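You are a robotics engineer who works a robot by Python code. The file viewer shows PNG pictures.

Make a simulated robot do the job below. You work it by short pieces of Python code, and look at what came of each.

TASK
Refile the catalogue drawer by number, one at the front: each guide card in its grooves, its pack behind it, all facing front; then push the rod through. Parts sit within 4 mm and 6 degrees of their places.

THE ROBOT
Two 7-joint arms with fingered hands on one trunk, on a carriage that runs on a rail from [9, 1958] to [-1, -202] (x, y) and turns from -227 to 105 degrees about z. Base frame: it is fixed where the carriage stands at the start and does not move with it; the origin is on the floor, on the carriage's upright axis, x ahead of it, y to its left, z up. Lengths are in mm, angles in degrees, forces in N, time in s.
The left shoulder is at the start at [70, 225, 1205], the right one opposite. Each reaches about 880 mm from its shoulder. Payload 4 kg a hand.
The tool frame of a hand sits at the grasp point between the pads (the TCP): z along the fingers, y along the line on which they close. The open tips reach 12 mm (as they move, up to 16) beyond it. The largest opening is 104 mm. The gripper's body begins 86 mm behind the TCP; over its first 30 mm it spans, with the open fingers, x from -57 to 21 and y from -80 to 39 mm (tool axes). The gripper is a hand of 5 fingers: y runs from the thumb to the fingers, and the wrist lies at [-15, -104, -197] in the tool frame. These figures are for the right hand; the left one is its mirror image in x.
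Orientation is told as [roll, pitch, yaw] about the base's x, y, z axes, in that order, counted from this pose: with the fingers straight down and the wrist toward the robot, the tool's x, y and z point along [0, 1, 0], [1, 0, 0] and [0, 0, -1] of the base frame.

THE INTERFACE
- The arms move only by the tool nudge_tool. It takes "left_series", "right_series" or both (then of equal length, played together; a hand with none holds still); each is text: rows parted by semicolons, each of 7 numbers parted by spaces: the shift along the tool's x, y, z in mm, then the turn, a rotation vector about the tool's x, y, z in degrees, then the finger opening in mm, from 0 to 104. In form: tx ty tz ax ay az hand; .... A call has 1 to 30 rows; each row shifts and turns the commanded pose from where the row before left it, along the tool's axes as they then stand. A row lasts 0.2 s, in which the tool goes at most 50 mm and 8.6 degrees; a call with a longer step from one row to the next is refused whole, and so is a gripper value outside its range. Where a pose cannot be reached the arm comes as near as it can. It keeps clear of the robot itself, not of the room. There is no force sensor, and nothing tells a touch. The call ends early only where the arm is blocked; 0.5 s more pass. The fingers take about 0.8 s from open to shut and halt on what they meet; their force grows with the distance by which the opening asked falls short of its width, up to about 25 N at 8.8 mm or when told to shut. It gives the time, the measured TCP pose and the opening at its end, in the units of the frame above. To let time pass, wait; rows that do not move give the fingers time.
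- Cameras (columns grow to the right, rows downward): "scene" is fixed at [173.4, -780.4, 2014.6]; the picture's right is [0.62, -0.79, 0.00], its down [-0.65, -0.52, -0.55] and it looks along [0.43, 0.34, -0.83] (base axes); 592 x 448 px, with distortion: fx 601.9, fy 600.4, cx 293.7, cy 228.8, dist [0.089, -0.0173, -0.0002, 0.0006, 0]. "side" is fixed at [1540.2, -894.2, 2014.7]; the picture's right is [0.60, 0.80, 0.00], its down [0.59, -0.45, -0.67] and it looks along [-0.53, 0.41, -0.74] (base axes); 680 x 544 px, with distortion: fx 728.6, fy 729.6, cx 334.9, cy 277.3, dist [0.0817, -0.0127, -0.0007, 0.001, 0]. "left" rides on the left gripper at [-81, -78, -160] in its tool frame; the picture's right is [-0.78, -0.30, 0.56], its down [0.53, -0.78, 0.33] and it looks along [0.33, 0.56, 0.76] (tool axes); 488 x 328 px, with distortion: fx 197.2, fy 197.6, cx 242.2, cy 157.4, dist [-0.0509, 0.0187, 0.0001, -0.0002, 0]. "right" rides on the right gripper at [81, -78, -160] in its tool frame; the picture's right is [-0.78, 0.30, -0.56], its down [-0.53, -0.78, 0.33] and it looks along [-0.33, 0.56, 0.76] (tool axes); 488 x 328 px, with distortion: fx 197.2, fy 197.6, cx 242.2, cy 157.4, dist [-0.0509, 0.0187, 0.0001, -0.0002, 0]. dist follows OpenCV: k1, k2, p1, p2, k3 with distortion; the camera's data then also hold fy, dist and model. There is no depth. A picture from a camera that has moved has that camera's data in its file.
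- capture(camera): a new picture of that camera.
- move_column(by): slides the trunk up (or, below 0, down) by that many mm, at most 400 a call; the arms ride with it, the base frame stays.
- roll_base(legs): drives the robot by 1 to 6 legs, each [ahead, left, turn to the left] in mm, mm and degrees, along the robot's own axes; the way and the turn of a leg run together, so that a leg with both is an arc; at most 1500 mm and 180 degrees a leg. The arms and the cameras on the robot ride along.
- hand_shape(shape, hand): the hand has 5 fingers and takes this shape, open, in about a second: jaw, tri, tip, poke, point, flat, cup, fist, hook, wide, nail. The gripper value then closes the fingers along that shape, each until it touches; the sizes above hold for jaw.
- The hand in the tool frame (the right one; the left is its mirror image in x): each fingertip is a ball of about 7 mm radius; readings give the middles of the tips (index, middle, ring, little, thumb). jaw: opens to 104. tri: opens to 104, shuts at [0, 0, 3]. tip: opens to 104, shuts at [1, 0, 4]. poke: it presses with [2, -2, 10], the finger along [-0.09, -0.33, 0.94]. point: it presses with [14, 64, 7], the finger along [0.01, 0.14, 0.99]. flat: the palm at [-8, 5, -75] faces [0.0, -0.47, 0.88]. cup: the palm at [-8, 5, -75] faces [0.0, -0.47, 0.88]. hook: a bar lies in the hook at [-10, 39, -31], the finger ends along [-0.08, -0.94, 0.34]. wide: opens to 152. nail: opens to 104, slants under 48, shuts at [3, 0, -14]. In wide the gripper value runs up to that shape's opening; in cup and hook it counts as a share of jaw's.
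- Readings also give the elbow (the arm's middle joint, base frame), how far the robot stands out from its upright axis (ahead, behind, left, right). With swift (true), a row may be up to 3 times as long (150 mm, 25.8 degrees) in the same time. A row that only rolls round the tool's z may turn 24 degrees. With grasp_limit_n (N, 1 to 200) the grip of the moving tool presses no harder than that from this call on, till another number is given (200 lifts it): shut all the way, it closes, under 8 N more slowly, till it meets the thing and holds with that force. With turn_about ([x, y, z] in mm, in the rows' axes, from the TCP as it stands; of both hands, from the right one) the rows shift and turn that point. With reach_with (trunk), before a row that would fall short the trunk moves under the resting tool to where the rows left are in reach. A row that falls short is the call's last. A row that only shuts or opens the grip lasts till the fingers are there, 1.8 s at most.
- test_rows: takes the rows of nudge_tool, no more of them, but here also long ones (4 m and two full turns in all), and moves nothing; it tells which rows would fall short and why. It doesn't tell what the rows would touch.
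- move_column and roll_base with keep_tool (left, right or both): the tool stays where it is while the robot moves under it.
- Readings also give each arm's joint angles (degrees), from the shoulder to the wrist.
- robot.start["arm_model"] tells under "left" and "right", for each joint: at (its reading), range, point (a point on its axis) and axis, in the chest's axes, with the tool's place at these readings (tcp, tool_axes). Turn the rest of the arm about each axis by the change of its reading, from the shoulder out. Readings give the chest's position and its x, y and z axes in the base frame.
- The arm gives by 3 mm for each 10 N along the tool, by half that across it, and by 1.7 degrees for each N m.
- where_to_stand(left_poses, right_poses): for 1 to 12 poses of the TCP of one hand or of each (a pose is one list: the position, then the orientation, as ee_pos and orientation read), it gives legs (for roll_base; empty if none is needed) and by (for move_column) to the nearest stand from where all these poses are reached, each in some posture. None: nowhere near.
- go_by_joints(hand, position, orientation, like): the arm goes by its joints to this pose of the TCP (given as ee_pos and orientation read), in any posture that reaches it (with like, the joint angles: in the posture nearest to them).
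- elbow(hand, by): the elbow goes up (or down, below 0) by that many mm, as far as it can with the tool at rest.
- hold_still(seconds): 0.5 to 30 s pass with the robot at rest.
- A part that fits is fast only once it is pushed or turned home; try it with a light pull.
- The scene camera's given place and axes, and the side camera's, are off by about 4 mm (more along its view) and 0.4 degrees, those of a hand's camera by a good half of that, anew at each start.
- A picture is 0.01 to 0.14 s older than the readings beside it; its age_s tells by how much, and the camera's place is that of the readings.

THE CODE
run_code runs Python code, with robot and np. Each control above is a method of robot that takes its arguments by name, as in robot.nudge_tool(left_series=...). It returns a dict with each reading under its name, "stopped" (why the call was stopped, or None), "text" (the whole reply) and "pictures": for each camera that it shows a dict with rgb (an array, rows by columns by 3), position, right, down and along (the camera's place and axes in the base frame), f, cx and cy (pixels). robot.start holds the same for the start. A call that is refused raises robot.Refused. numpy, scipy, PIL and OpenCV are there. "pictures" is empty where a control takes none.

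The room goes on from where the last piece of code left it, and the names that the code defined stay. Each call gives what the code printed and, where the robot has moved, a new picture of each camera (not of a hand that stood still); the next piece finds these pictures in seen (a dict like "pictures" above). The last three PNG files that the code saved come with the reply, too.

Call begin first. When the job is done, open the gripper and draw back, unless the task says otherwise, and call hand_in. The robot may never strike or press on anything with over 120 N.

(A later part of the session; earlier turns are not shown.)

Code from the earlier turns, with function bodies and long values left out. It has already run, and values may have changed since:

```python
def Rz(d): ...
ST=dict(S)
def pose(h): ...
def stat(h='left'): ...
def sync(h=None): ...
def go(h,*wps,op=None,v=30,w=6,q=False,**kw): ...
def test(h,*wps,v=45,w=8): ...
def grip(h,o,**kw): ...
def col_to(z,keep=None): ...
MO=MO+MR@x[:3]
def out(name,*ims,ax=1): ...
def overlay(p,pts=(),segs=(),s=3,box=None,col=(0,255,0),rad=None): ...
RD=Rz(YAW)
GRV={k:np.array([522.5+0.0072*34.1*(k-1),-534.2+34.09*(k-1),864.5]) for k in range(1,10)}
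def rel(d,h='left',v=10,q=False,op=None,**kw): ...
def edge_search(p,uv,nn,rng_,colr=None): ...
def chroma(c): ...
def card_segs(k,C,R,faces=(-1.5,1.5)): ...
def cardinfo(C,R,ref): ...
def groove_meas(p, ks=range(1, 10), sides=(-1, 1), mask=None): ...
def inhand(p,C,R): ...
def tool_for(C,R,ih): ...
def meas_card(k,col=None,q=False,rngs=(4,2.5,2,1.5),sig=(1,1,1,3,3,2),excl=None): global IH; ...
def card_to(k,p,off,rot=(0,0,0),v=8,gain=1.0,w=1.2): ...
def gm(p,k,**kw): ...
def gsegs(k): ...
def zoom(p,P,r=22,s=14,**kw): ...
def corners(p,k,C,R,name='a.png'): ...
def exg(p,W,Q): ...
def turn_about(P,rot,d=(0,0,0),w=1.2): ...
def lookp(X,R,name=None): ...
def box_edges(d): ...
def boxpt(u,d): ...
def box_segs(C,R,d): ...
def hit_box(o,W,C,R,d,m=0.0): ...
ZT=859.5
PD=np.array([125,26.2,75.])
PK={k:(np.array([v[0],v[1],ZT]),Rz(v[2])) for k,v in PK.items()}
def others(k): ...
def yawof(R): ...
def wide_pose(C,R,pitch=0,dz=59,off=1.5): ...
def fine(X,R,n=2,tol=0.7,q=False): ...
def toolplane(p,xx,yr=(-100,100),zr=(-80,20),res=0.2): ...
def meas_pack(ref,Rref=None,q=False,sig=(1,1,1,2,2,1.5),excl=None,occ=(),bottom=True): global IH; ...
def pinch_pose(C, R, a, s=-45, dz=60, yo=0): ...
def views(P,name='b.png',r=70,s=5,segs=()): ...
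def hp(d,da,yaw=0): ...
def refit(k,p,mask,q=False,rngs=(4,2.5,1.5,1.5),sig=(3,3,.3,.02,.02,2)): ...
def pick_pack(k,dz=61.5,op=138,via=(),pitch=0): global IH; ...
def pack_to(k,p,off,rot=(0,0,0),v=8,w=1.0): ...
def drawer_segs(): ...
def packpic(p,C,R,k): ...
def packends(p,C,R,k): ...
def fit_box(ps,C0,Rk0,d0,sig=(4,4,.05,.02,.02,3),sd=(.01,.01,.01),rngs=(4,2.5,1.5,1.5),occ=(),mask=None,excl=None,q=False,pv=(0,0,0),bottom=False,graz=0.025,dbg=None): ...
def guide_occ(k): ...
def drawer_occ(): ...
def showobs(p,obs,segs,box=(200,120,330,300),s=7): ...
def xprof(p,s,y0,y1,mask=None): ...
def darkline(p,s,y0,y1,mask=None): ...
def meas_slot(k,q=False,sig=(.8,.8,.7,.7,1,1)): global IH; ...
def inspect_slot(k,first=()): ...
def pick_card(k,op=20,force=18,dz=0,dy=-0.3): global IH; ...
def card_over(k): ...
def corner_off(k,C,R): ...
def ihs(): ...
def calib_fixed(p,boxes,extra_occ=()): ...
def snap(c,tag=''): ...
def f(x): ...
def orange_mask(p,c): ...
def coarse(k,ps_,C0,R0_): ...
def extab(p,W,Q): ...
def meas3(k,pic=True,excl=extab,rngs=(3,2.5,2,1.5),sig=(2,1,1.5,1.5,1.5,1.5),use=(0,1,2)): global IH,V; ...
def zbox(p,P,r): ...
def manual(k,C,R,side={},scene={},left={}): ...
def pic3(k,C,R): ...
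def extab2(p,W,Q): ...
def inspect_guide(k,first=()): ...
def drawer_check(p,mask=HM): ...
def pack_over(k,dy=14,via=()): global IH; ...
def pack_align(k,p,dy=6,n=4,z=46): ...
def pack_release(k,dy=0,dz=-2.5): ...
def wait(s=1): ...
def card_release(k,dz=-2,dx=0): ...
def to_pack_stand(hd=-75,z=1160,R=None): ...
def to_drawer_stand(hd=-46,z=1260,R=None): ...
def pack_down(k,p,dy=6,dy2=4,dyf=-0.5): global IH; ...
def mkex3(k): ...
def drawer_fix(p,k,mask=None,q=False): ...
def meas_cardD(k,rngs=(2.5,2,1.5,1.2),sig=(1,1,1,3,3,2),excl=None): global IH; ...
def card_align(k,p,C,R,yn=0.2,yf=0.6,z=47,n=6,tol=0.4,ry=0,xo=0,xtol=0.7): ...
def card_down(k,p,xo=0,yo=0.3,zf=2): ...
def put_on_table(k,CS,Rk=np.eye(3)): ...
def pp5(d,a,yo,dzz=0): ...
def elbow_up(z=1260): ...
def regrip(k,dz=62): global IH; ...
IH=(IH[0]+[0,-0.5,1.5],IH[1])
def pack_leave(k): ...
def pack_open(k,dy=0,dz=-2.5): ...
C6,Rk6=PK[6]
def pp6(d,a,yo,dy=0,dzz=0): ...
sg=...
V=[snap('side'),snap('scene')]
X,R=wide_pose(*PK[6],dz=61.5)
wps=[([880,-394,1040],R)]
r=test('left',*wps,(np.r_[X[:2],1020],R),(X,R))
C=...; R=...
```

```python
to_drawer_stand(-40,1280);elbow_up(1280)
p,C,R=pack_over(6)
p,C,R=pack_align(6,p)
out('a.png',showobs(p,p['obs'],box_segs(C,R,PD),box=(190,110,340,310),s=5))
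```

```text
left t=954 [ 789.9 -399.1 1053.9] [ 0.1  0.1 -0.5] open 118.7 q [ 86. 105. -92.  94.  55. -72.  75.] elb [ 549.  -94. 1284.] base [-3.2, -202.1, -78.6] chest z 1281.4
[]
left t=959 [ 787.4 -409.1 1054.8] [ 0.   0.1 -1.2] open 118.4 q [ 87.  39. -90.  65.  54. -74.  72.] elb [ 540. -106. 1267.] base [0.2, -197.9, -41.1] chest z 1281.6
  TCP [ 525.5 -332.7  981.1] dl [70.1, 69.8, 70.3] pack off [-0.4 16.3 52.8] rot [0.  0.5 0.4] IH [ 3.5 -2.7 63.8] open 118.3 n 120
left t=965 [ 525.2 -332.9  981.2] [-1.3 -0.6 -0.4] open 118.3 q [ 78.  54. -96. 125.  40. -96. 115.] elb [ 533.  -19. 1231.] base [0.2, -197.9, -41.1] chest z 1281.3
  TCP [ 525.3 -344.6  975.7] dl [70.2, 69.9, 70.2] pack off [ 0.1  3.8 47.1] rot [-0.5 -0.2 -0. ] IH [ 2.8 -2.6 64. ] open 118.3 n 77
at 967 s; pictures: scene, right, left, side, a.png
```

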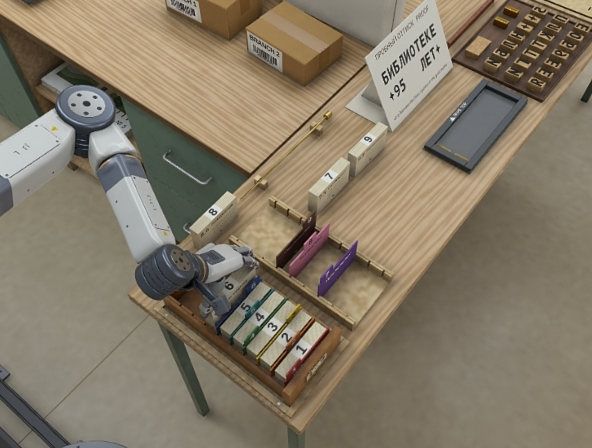

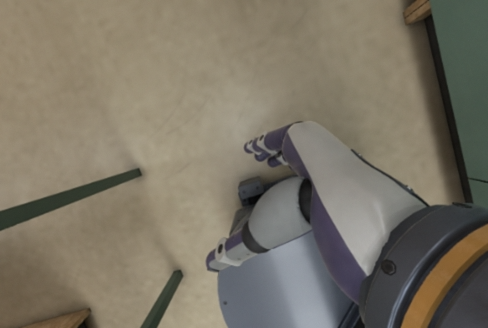

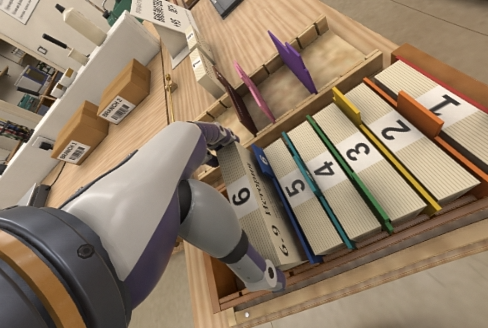

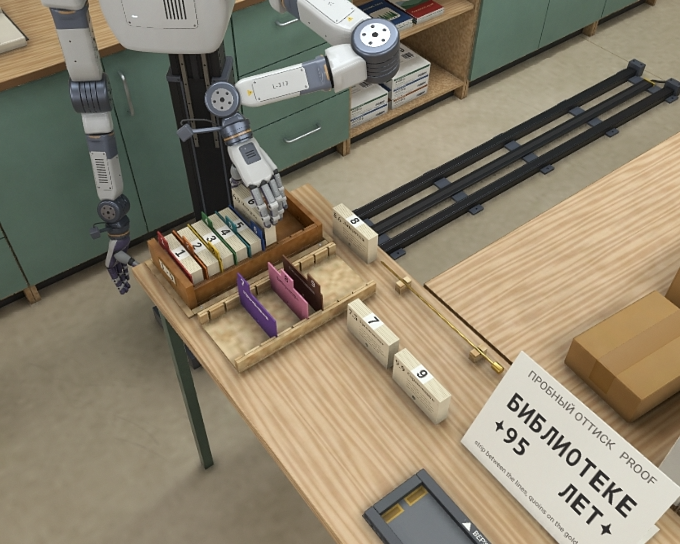

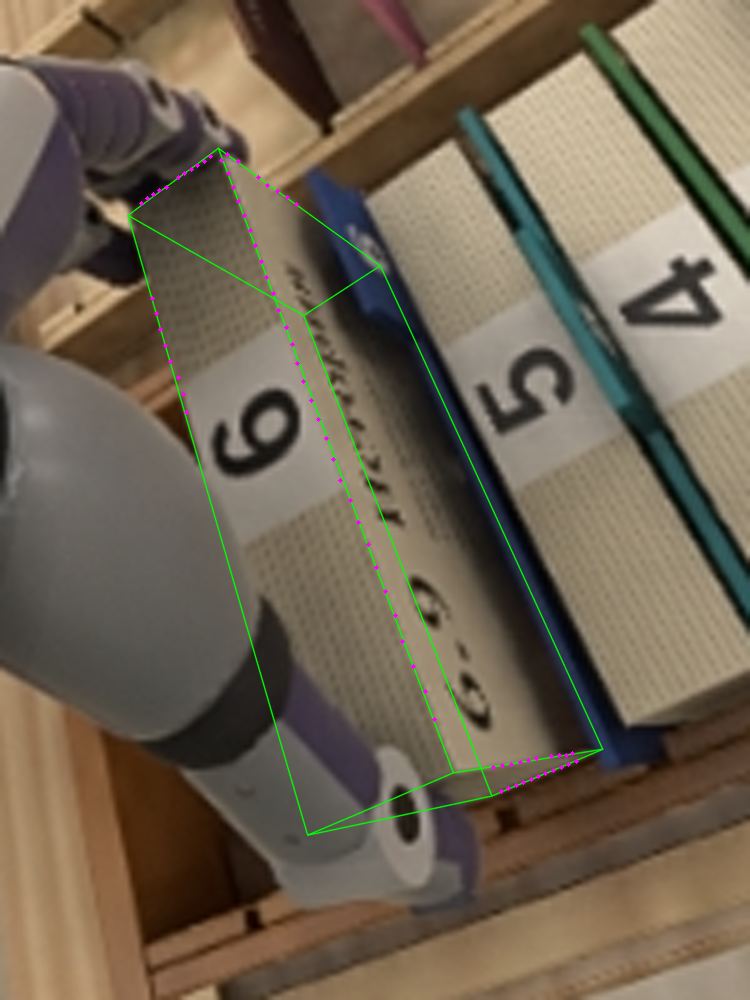

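```python
p,C,R=pack_down(6,p,dyf=0)
```

```text
TCP [ 525.8 -342.1  965. ] dl [70.0, 69.7, 70.0] pack off [ 0.5  6.2 36.5] rot [-0.5 -0.1 -0.1] IH [ 2.3 -2.5 64. ] open 118.3 n 75
  TCP [ 526.  -345.6  933.8] dl [70.2, 69.9, 70.2] pack off [0.8 2.5 4.8] rot [-0.1 -0.1  0.2] IH [ 2.2 -2.5 64.4] open 118.1 n 39
  TCP [ 524.1 -347.8  931.3] dl [70.0, 69.8, 70.2] pack off [-1.   0.8  2.4] rot [ 0.4 -0.1  0.1] IH [ 2.  -2.4 64.3] open 118.1 n 37
  by first grip [-1.2  1.6  2.8]
at 974 s; pictures: scene, left, side, a.png
```

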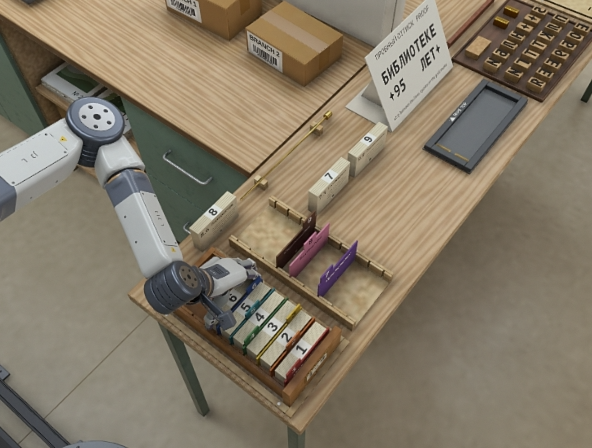

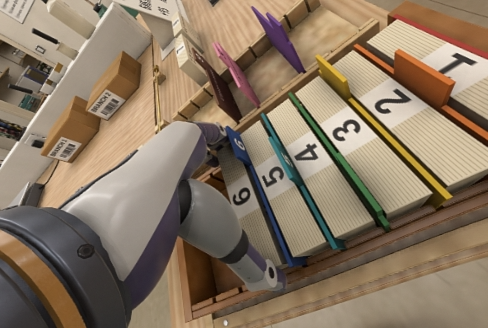

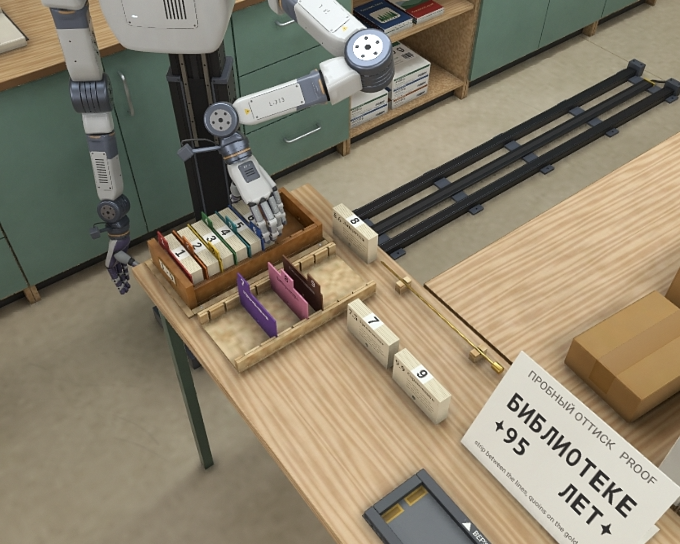

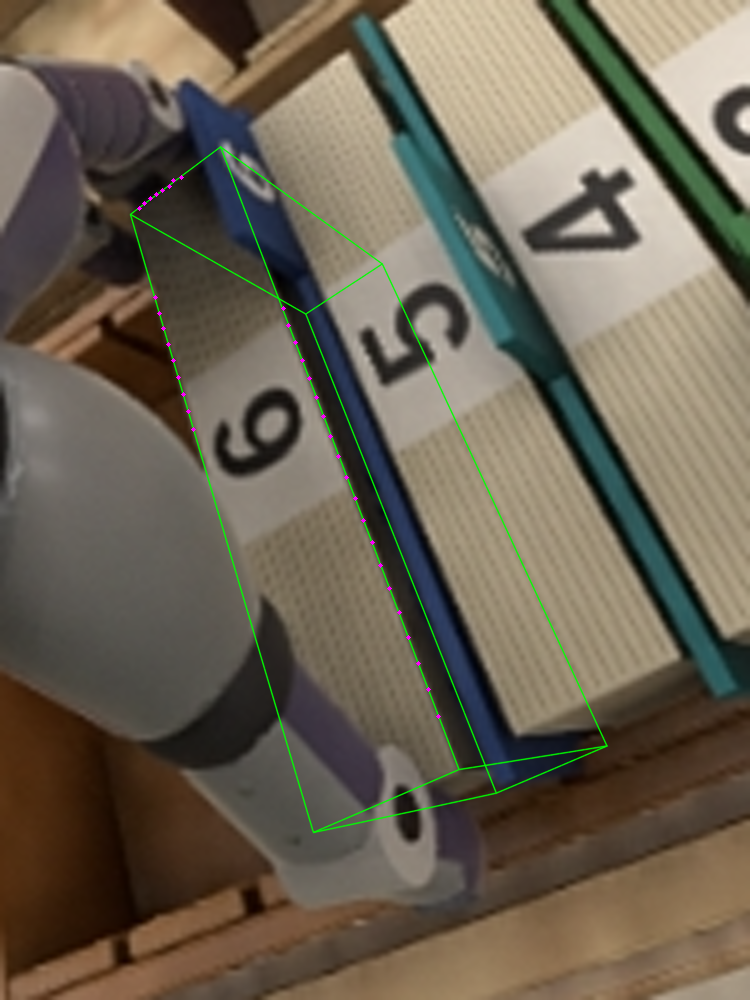

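```python
rel([0.9,-1.2,0],v=1.5,q=True);p=pack_open(6,dy=0,dz=-2.5)
```

```text
opening 140.0
  loc n=130 near=12 TCP [523.82, -349.08, 928.2] reading [524.8, -348.5, 929.0] drot [-0.09, -0.03, 0.08] sig [0.23, 0.26, 0.33, 0.02, 0.03, 0.02]
at 978 s; pictures: scene, left, side, b.png
```

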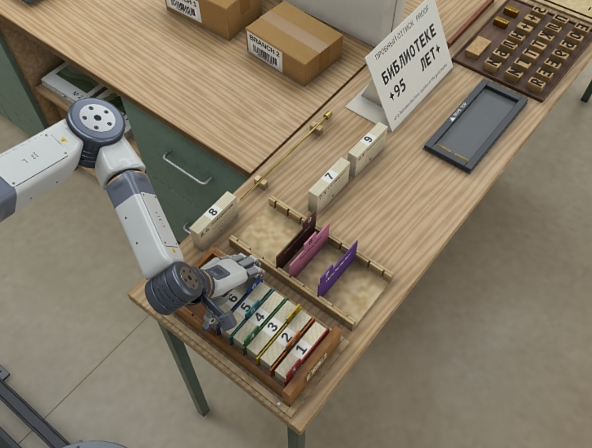

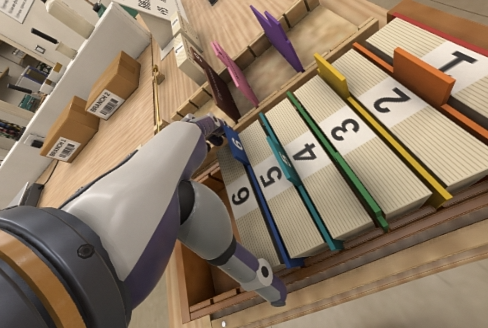

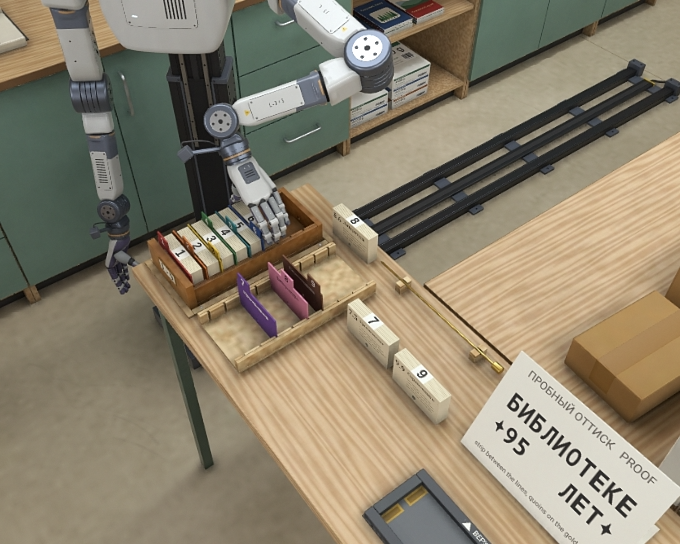

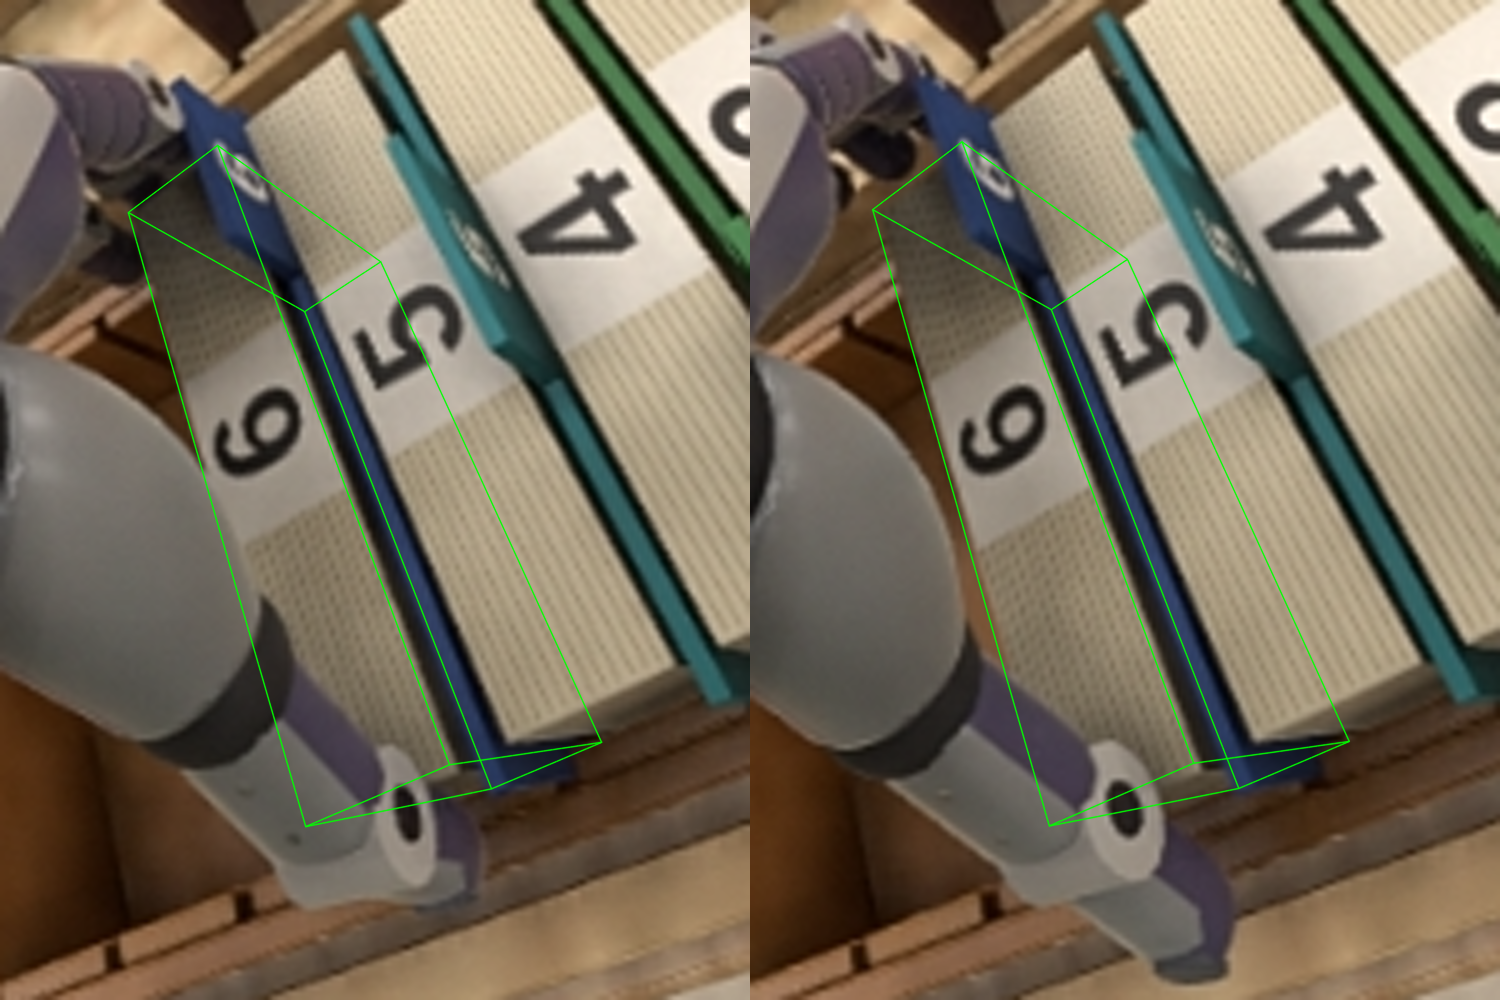

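```python
p,C,R=pack_leave(6);drawer_check(p)
```

```text
tri 98.4 [[-8.4, 59.1, 2.5], [8.8, 60.2, 3.9], [25.8, -6.3, -50.6], [37.5, -9.4, -56.1], [-1.4, -60.5, 1.2]]
opening 19.2
  loc n=181 near=21 TCP [596.63, -356.78, 1004.53] reading [597.1, -357.2, 1004.2] drot [-0.03, 0.0, 0.17] sig [0.18, 0.18, 0.31, 0.02, 0.01, 0.01]
  box [ 522.9 -347.4  866.1] rot [-0.0, 0.08, -0.36] sd [0.14, 0.07, 0.23, 0.06, 0.15, 0.06] n [112] med [0.1]
pack 6 off [-0.98, -0.46, 1.59] rot [-0.0, 0.08, 0.02]
  grooves {(-1, 7): -0.65, (-1, 8): -0.5, (-1, 9): -0.25, (1, 7): -0.75, (1, 8): -0.6, (1, 9): -0.35}
dark [[71.5, 72.4, 70.0], [70.0, 68.9, 69.1]]
{(-1, 7): -0.65, (-1, 8): -0.5, (-1, 9): -0.25, (1, 7): -0.75, (1, 8): -0.6, (1, 9): -0.35}
at 988 s; pictures: scene, left, side, a.png
```

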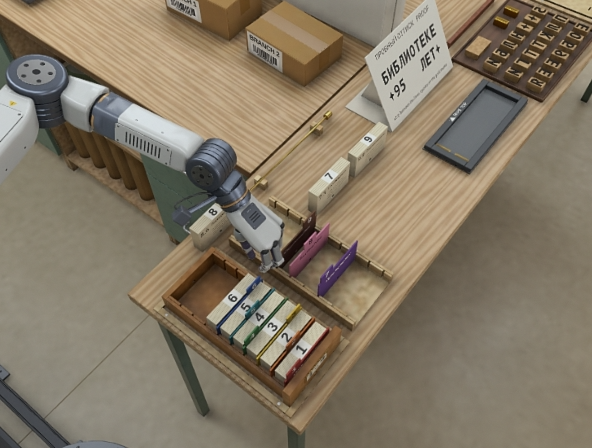

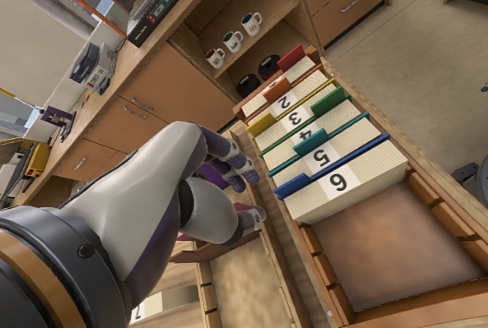

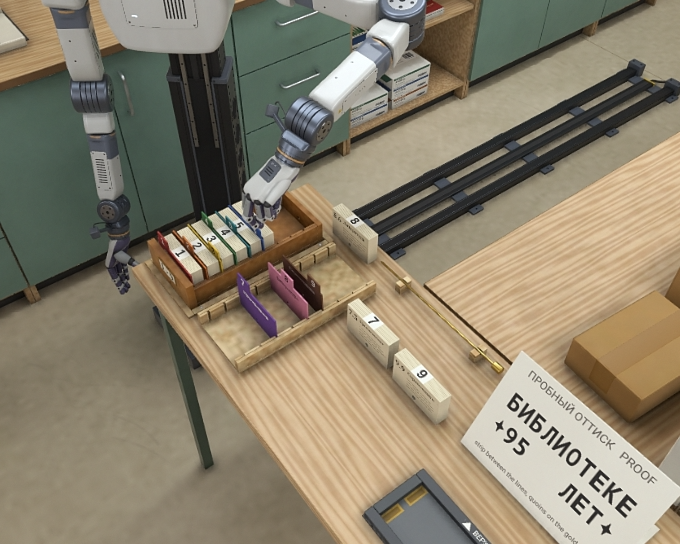

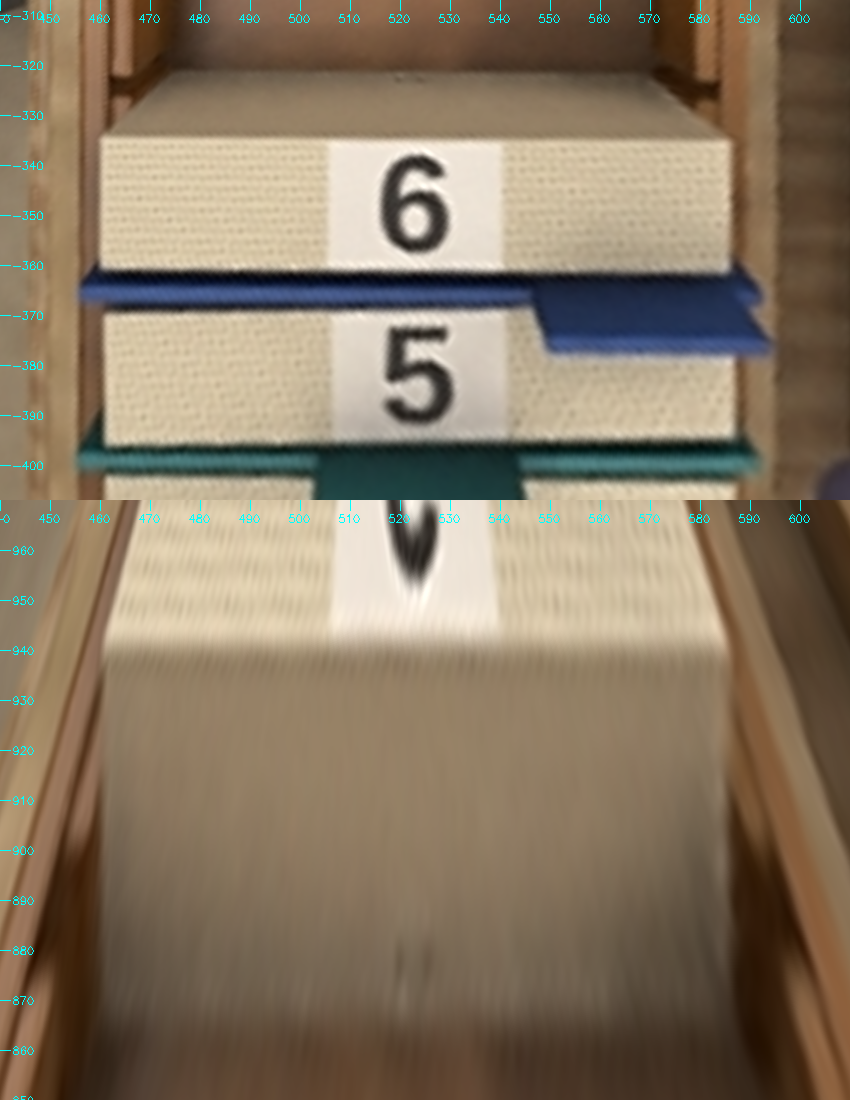

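```python
p,C,R=pick_card(7,op=16,force=10,dz=1)
```

```text
opening 15.5
left t=998 [ 673.5 -465.   957.8] [  0.4   0.2 -90.4] open 14.2 q [ 78.  42. -91.  64. 107. -46. -37.] elb [ 533.  -90. 1223.] base [0.2, -197.9, -41.1] chest z 1281.2
   vis err [-0.9  0.3 -0.8] [0.27, -0.26, -0.1]
opening 0.0
0.0 [[-9.0, 4.1, 3.2], [7.7, 5.6, 3.8], [24.1, -4.4, -66.6], [36.8, -5.1, -70.7], [-0.4, -8.1, 2.5]]
  loc n=198 near=18 TCP [674.24, -464.96, 997.92] reading [673.8, -465.0, 999.0] drot [0.1, 0.08, -0.06] sig [0.2, 0.18, 0.42, 0.02, 0.01, 0.01]
  card 7 x [0.08, 1.03, -0.56, 1.18, 0.45, -3.82] sd [0.32, 0.38, 0.72, 0.23, 0.27, 0.09] n [66] med [0.07]
  near corner [123.27, -125.6, 44.56] far corner [257.86, -134.23, 38.6] rot [3.78, 2.41, -3.75]
at 1002 s; pictures: scene, left, side, a.png
```

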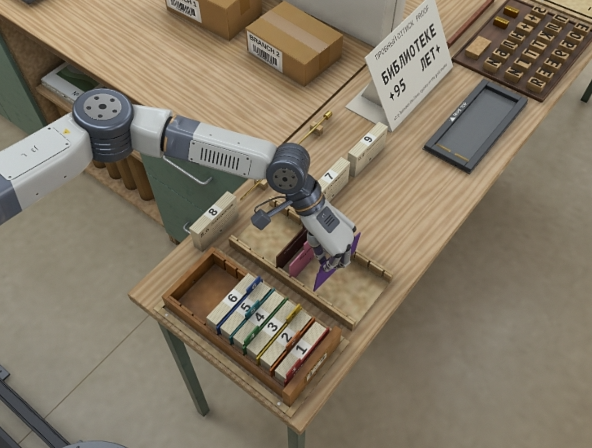

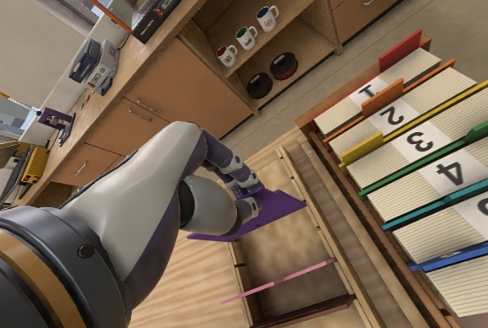

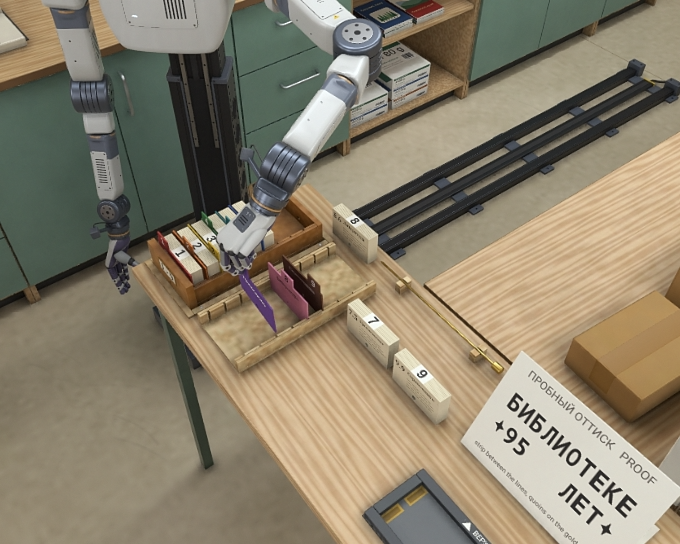

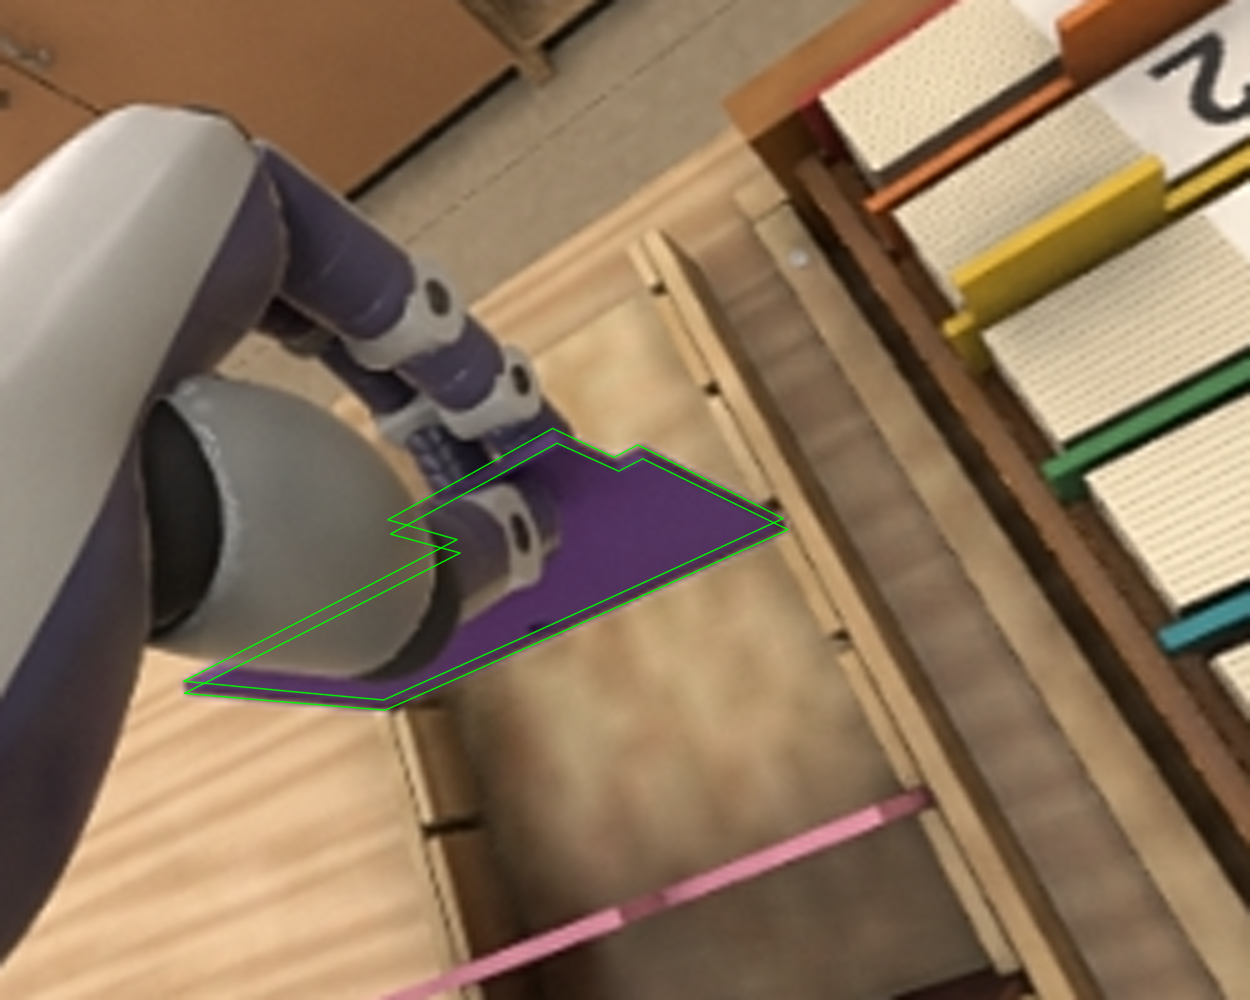

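```python
def card_over(k,dy=9):
    Xt,Rt=tool_for(GRV[k]+[0,dy,88],RD,IH);sync('left');X,R_=pose('left')
    r=go('left',(np.r_[X[:2],1068],R_,15),(np.r_[Xt[:2],1068],Rt),(Xt,Rt,12),v=22,q=True)
    if r.get('stopped') or np.linalg.norm(pose('left')[0]-Xt)>6: stat();raise RuntimeError('carry')
    wait(0.8);p,C,R=meas_card(k,q=True,rngs=(6,3,2,1.5));e=corner_off(k,C,R)
    if e[:,1].min()<0 or e[:,1].max()>20: 
        out('a.png',overlay(p,segs=card_segs(k,C,R),s=5,box=(150,100,400,300)));raise RuntimeError('card shifted')
    card_to(k,p,[0,7,53],v=9,w=0.8);p,C,R=meas_cardD(k,rngs=(4,2.5,2,1.5));return p,C,R
p,C,R=card_over(7)
p,C,R=card_align(7,p,C,R,yn=0.3,yf=0.6,z=47.5,xo=-0.9,ry=0.3);corners(p,7,C,R);print(IH[0]);stat()
```

```text
near corner [-68.28, 11.78, 87.5] far corner [66.71, 12.77, 86.6] rot [1.44, 0.38, 0.42]
   fix dx 0.00 dy -1.10 n 4 69.6 69.6
  near corner [-70.12, 7.86, 54.06] far corner [64.82, 10.99, 51.59] rot [-0.04, 1.05, 1.33]
   fix dx -0.05 dy -0.20 n 4 69.6 69.5
  near corner [-65.84, -1.1, 47.35] far corner [69.15, -0.02, 48.8] rot [-0.38, -0.62, 0.46]
   fix dx -1.10 dy -1.50 n 4 70.5 68.3
  near corner [-65.98, -0.64, 46.48] far corner [69.01, 0.55, 47.3] rot [0.01, -0.35, 0.51]
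   fix dx -0.20 dy -0.88 n 4 69.5 69.1
  near corner [-67.79, 0.56, 46.64] far corner [67.21, 0.57, 45.91] rot [-0.15, 0.31, 0.01]
[38.5 -7.5 91.3]
left t=1014 [ 479.9 -331.6 1000.6] [  2.8  -5.  -88.8] open 0.0 q [  84.   76. -102.  128.   67.  -36.   12.] elb [ 487.  103. 1265.] base [0.2, -197.9, -41.1] chest z 1281.0
at 1014 s; pictures: scene, left, side, a.png
```

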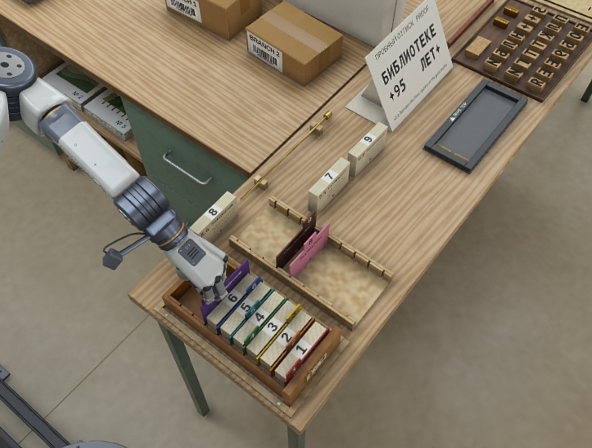

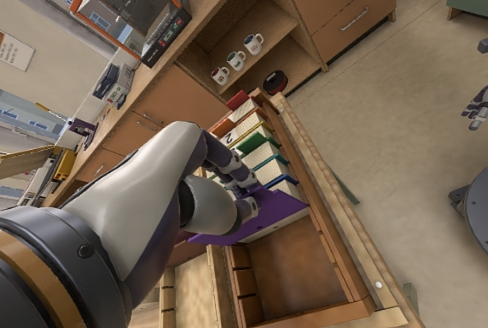

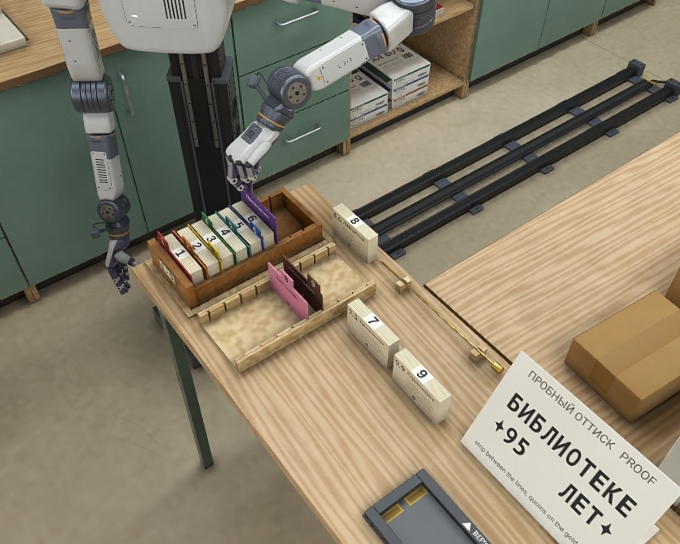

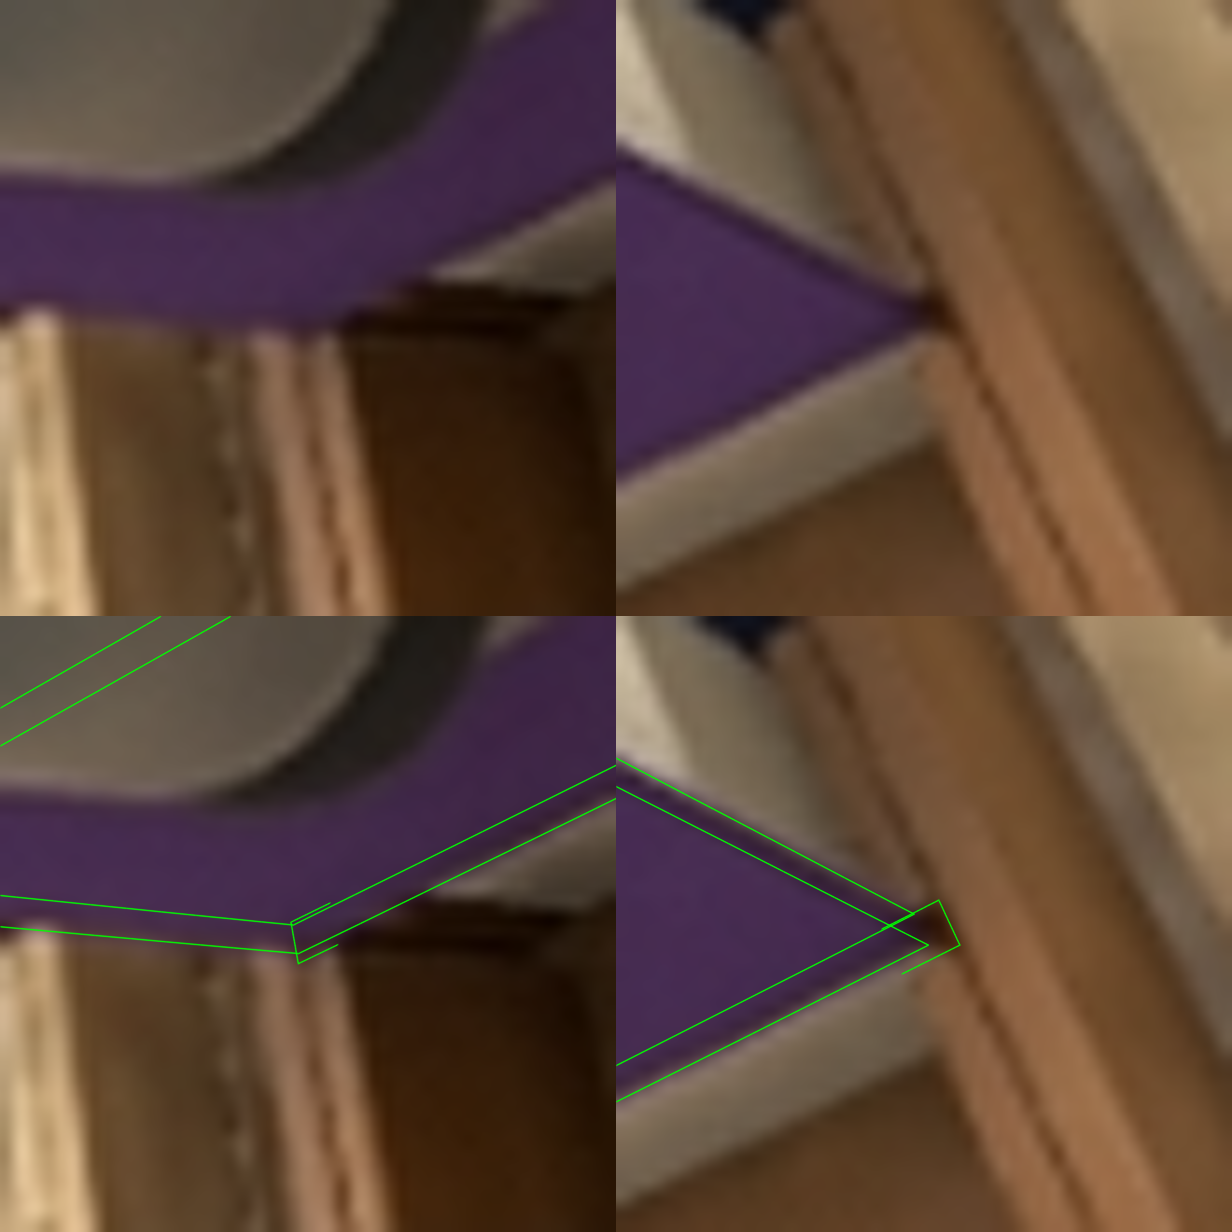

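```python
rel([-0.7,-0.15,-5],v=2,q=True);wait(0.9);IH_=IH;p,C,R=meas_cardD(7,excl=exg,rngs=(3,2,1.5,1.2));corners(p,7,C,R);print(IH_[0],IH[0],ST['left_fingertips'])
```

```text
fix dx 0.20 dy -0.57 n 4 69.4 69.8
  near corner [-68.3, 0.57, 43.74] far corner [66.68, 0.49, 45.88] rot [-0.11, -0.91, -0.03]
[38.5 -7.5 91.3] [40.1 -7.3 90.6] [[-7.9, 5.4, 5.0], [7.7, 5.6, 3.8], [24.1, -4.4, -66.6], [36.8, -5.1, -70.7], [-0.1, -7.8, 3.3]]
at 1016 s; pictures: scene, left, side, a.png
```

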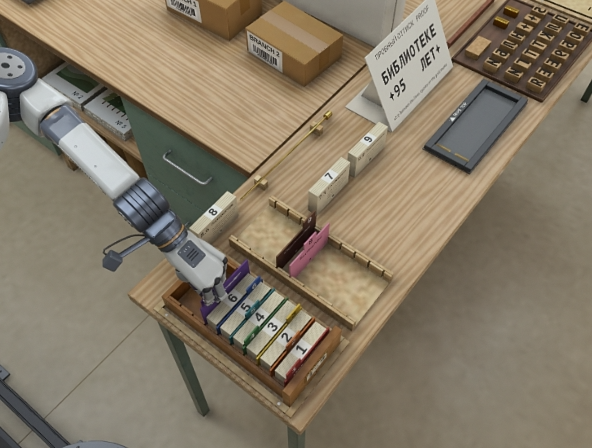

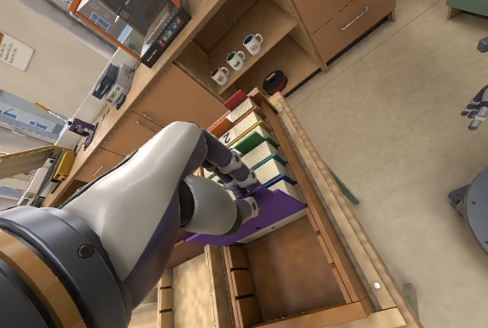

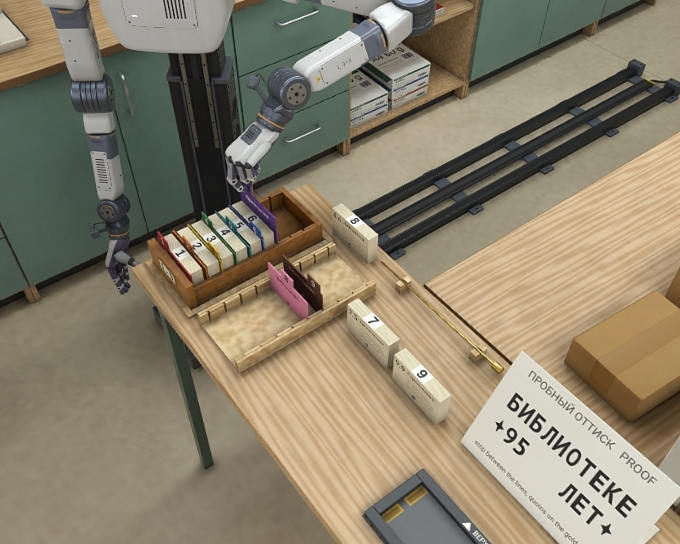

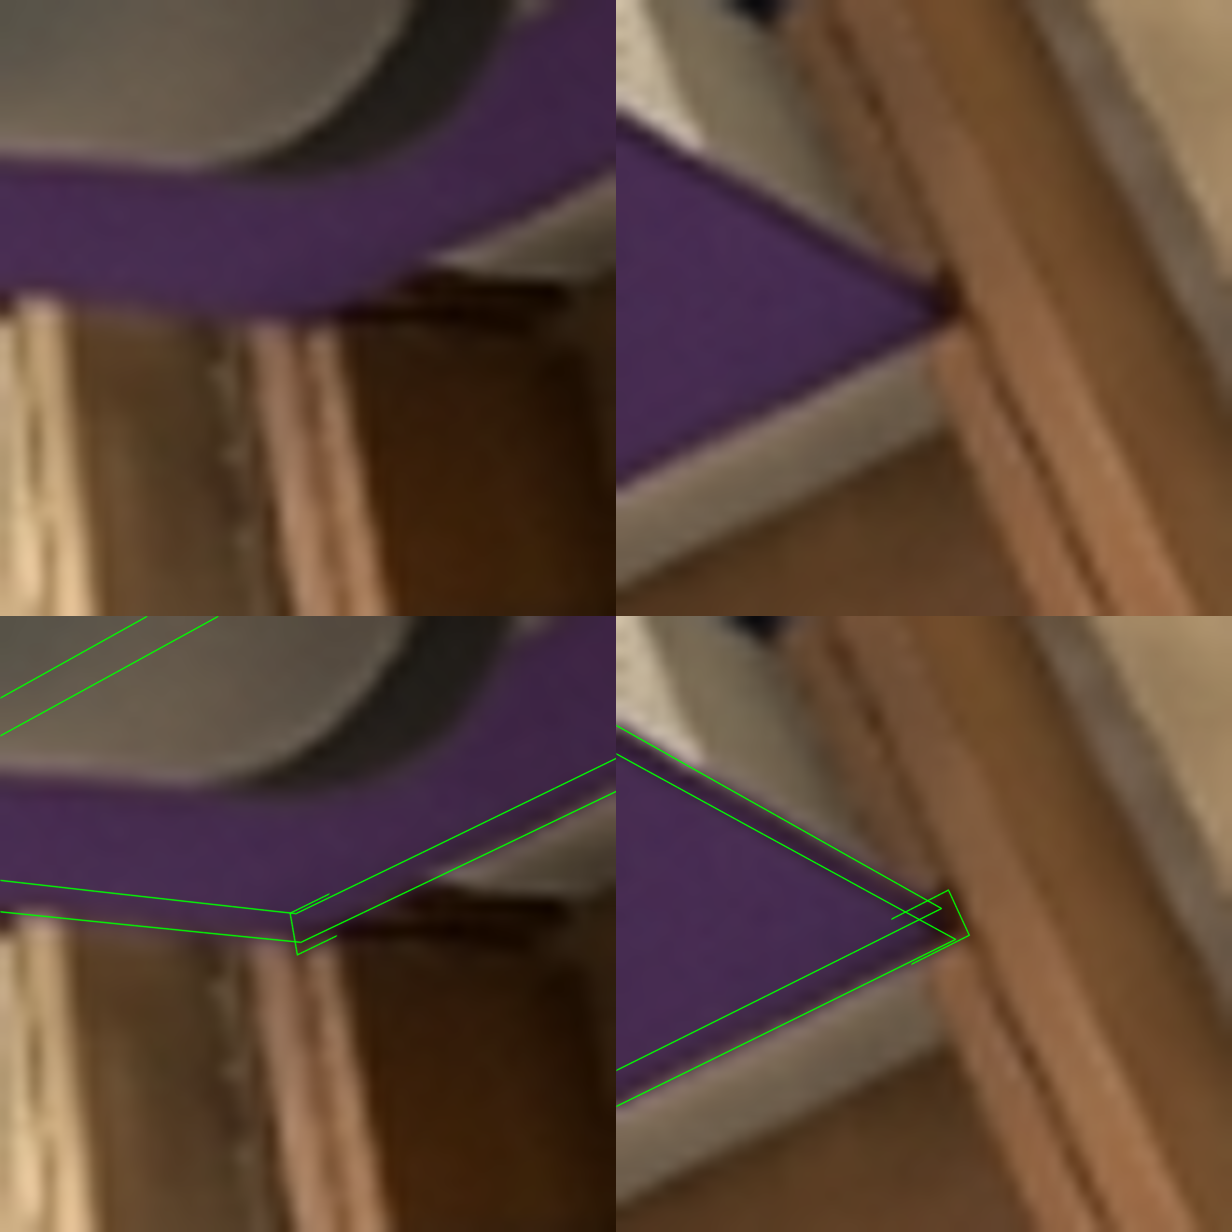

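```python
P=C+R@np.array([-67.5,0,0]);turn_about(P,[0,0,0.45],d=(-0.3,0,0),w=0.7)
p,C,R=meas_cardD(7,excl=exg);print(IH[0])
if corner_off(7,C,R)[1,2]>44.5:
    P=C+R@np.array([-67.5,0,0]);turn_about(P,[0,1.2,0],w=0.7);p,C,R=meas_cardD(7,excl=exg);print(IH[0])
corners(p,7,C,R)
```

```text
fix dx 0.65 dy -0.32 n 4 68.8 70.1
  near corner [-68.12, 1.42, 42.11] far corner [66.82, 0.32, 45.68] rot [0.36, -1.52, -0.46]
[41.2 -6.8 90.2]
   fix dx -0.65 dy 0.22 n 4 70.2 68.9
  near corner [-68.08, 1.29, 42.87] far corner [66.88, 0.39, 46.05] rot [0.91, -1.35, -0.37]
[42.2 -7.8 89.5]
at 1018 s; pictures: scene, side, a.png
```

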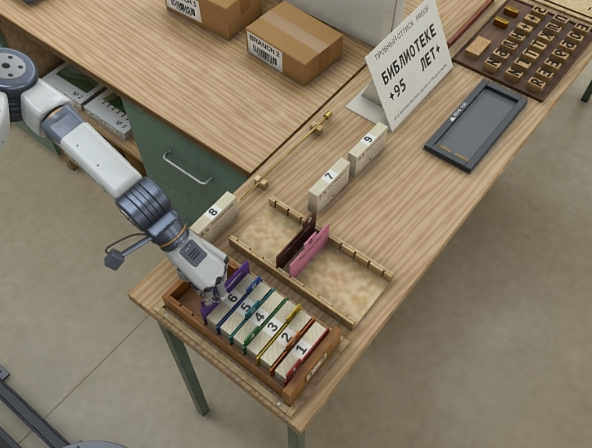

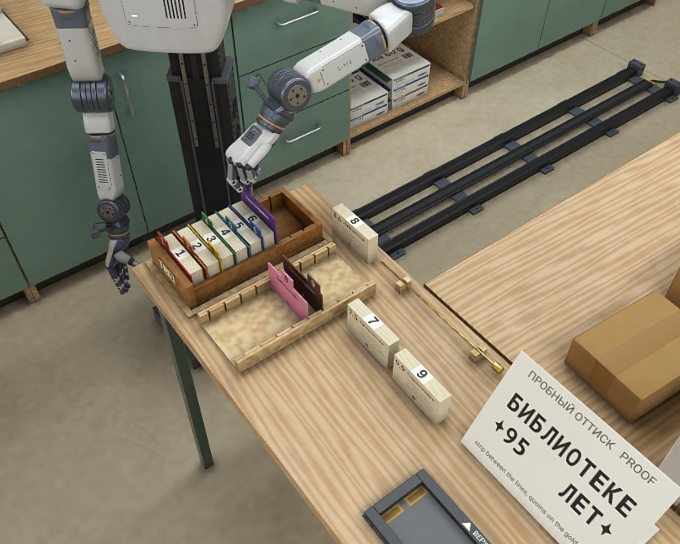

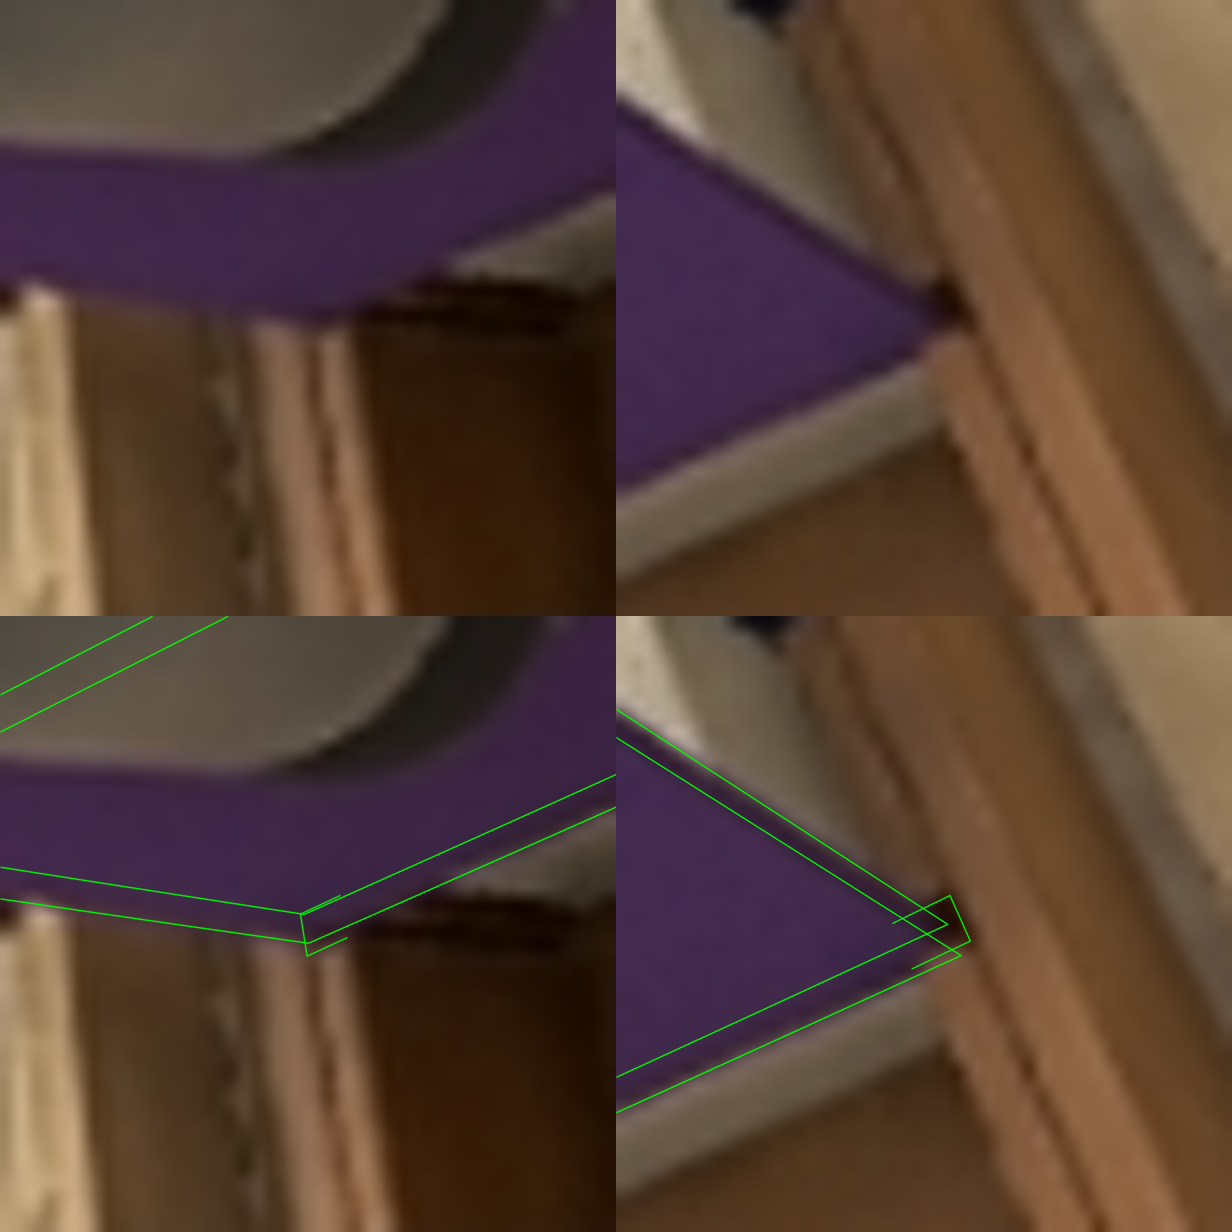

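```python
P=C+R@np.array([-67.5,0,0]);turn_about(P,[-0.6,-2.2,0],d=(0,0,-0.3),w=0.8);p,C,R=meas_cardD(7,excl=exg);print(IH[0])
for i in range(3):
    e=corner_off(7,C,R);dy=1.2-e[1,1]
    if e[1,2]<46.8 or abs(dy)<0.3: break
    P=C+R@np.array([-67.5,0,0]);turn_about(P,[0,0,np.degrees(dy/135)*0.85],w=0.7);p,C,R=meas_cardD(7,excl=exg)
corners(p,7,C,R)
```

```text
fix dx 0.00 dy -0.97 n 4 69.5 69.5
  near corner [-67.59, 1.48, 42.4] far corner [67.25, -1.78, 48.15] rot [-0.73, -2.43, -1.4]
[41.  -6.3 89.9]
   fix dx 0.55 dy -0.22 n 4 69.0 70.1
  near corner [-70.66, 1.4, 43.34] far corner [64.33, 0.13, 44.06] rot [0.02, -0.3, -0.54]
at 1022 s; pictures: scene, side, a.png
```

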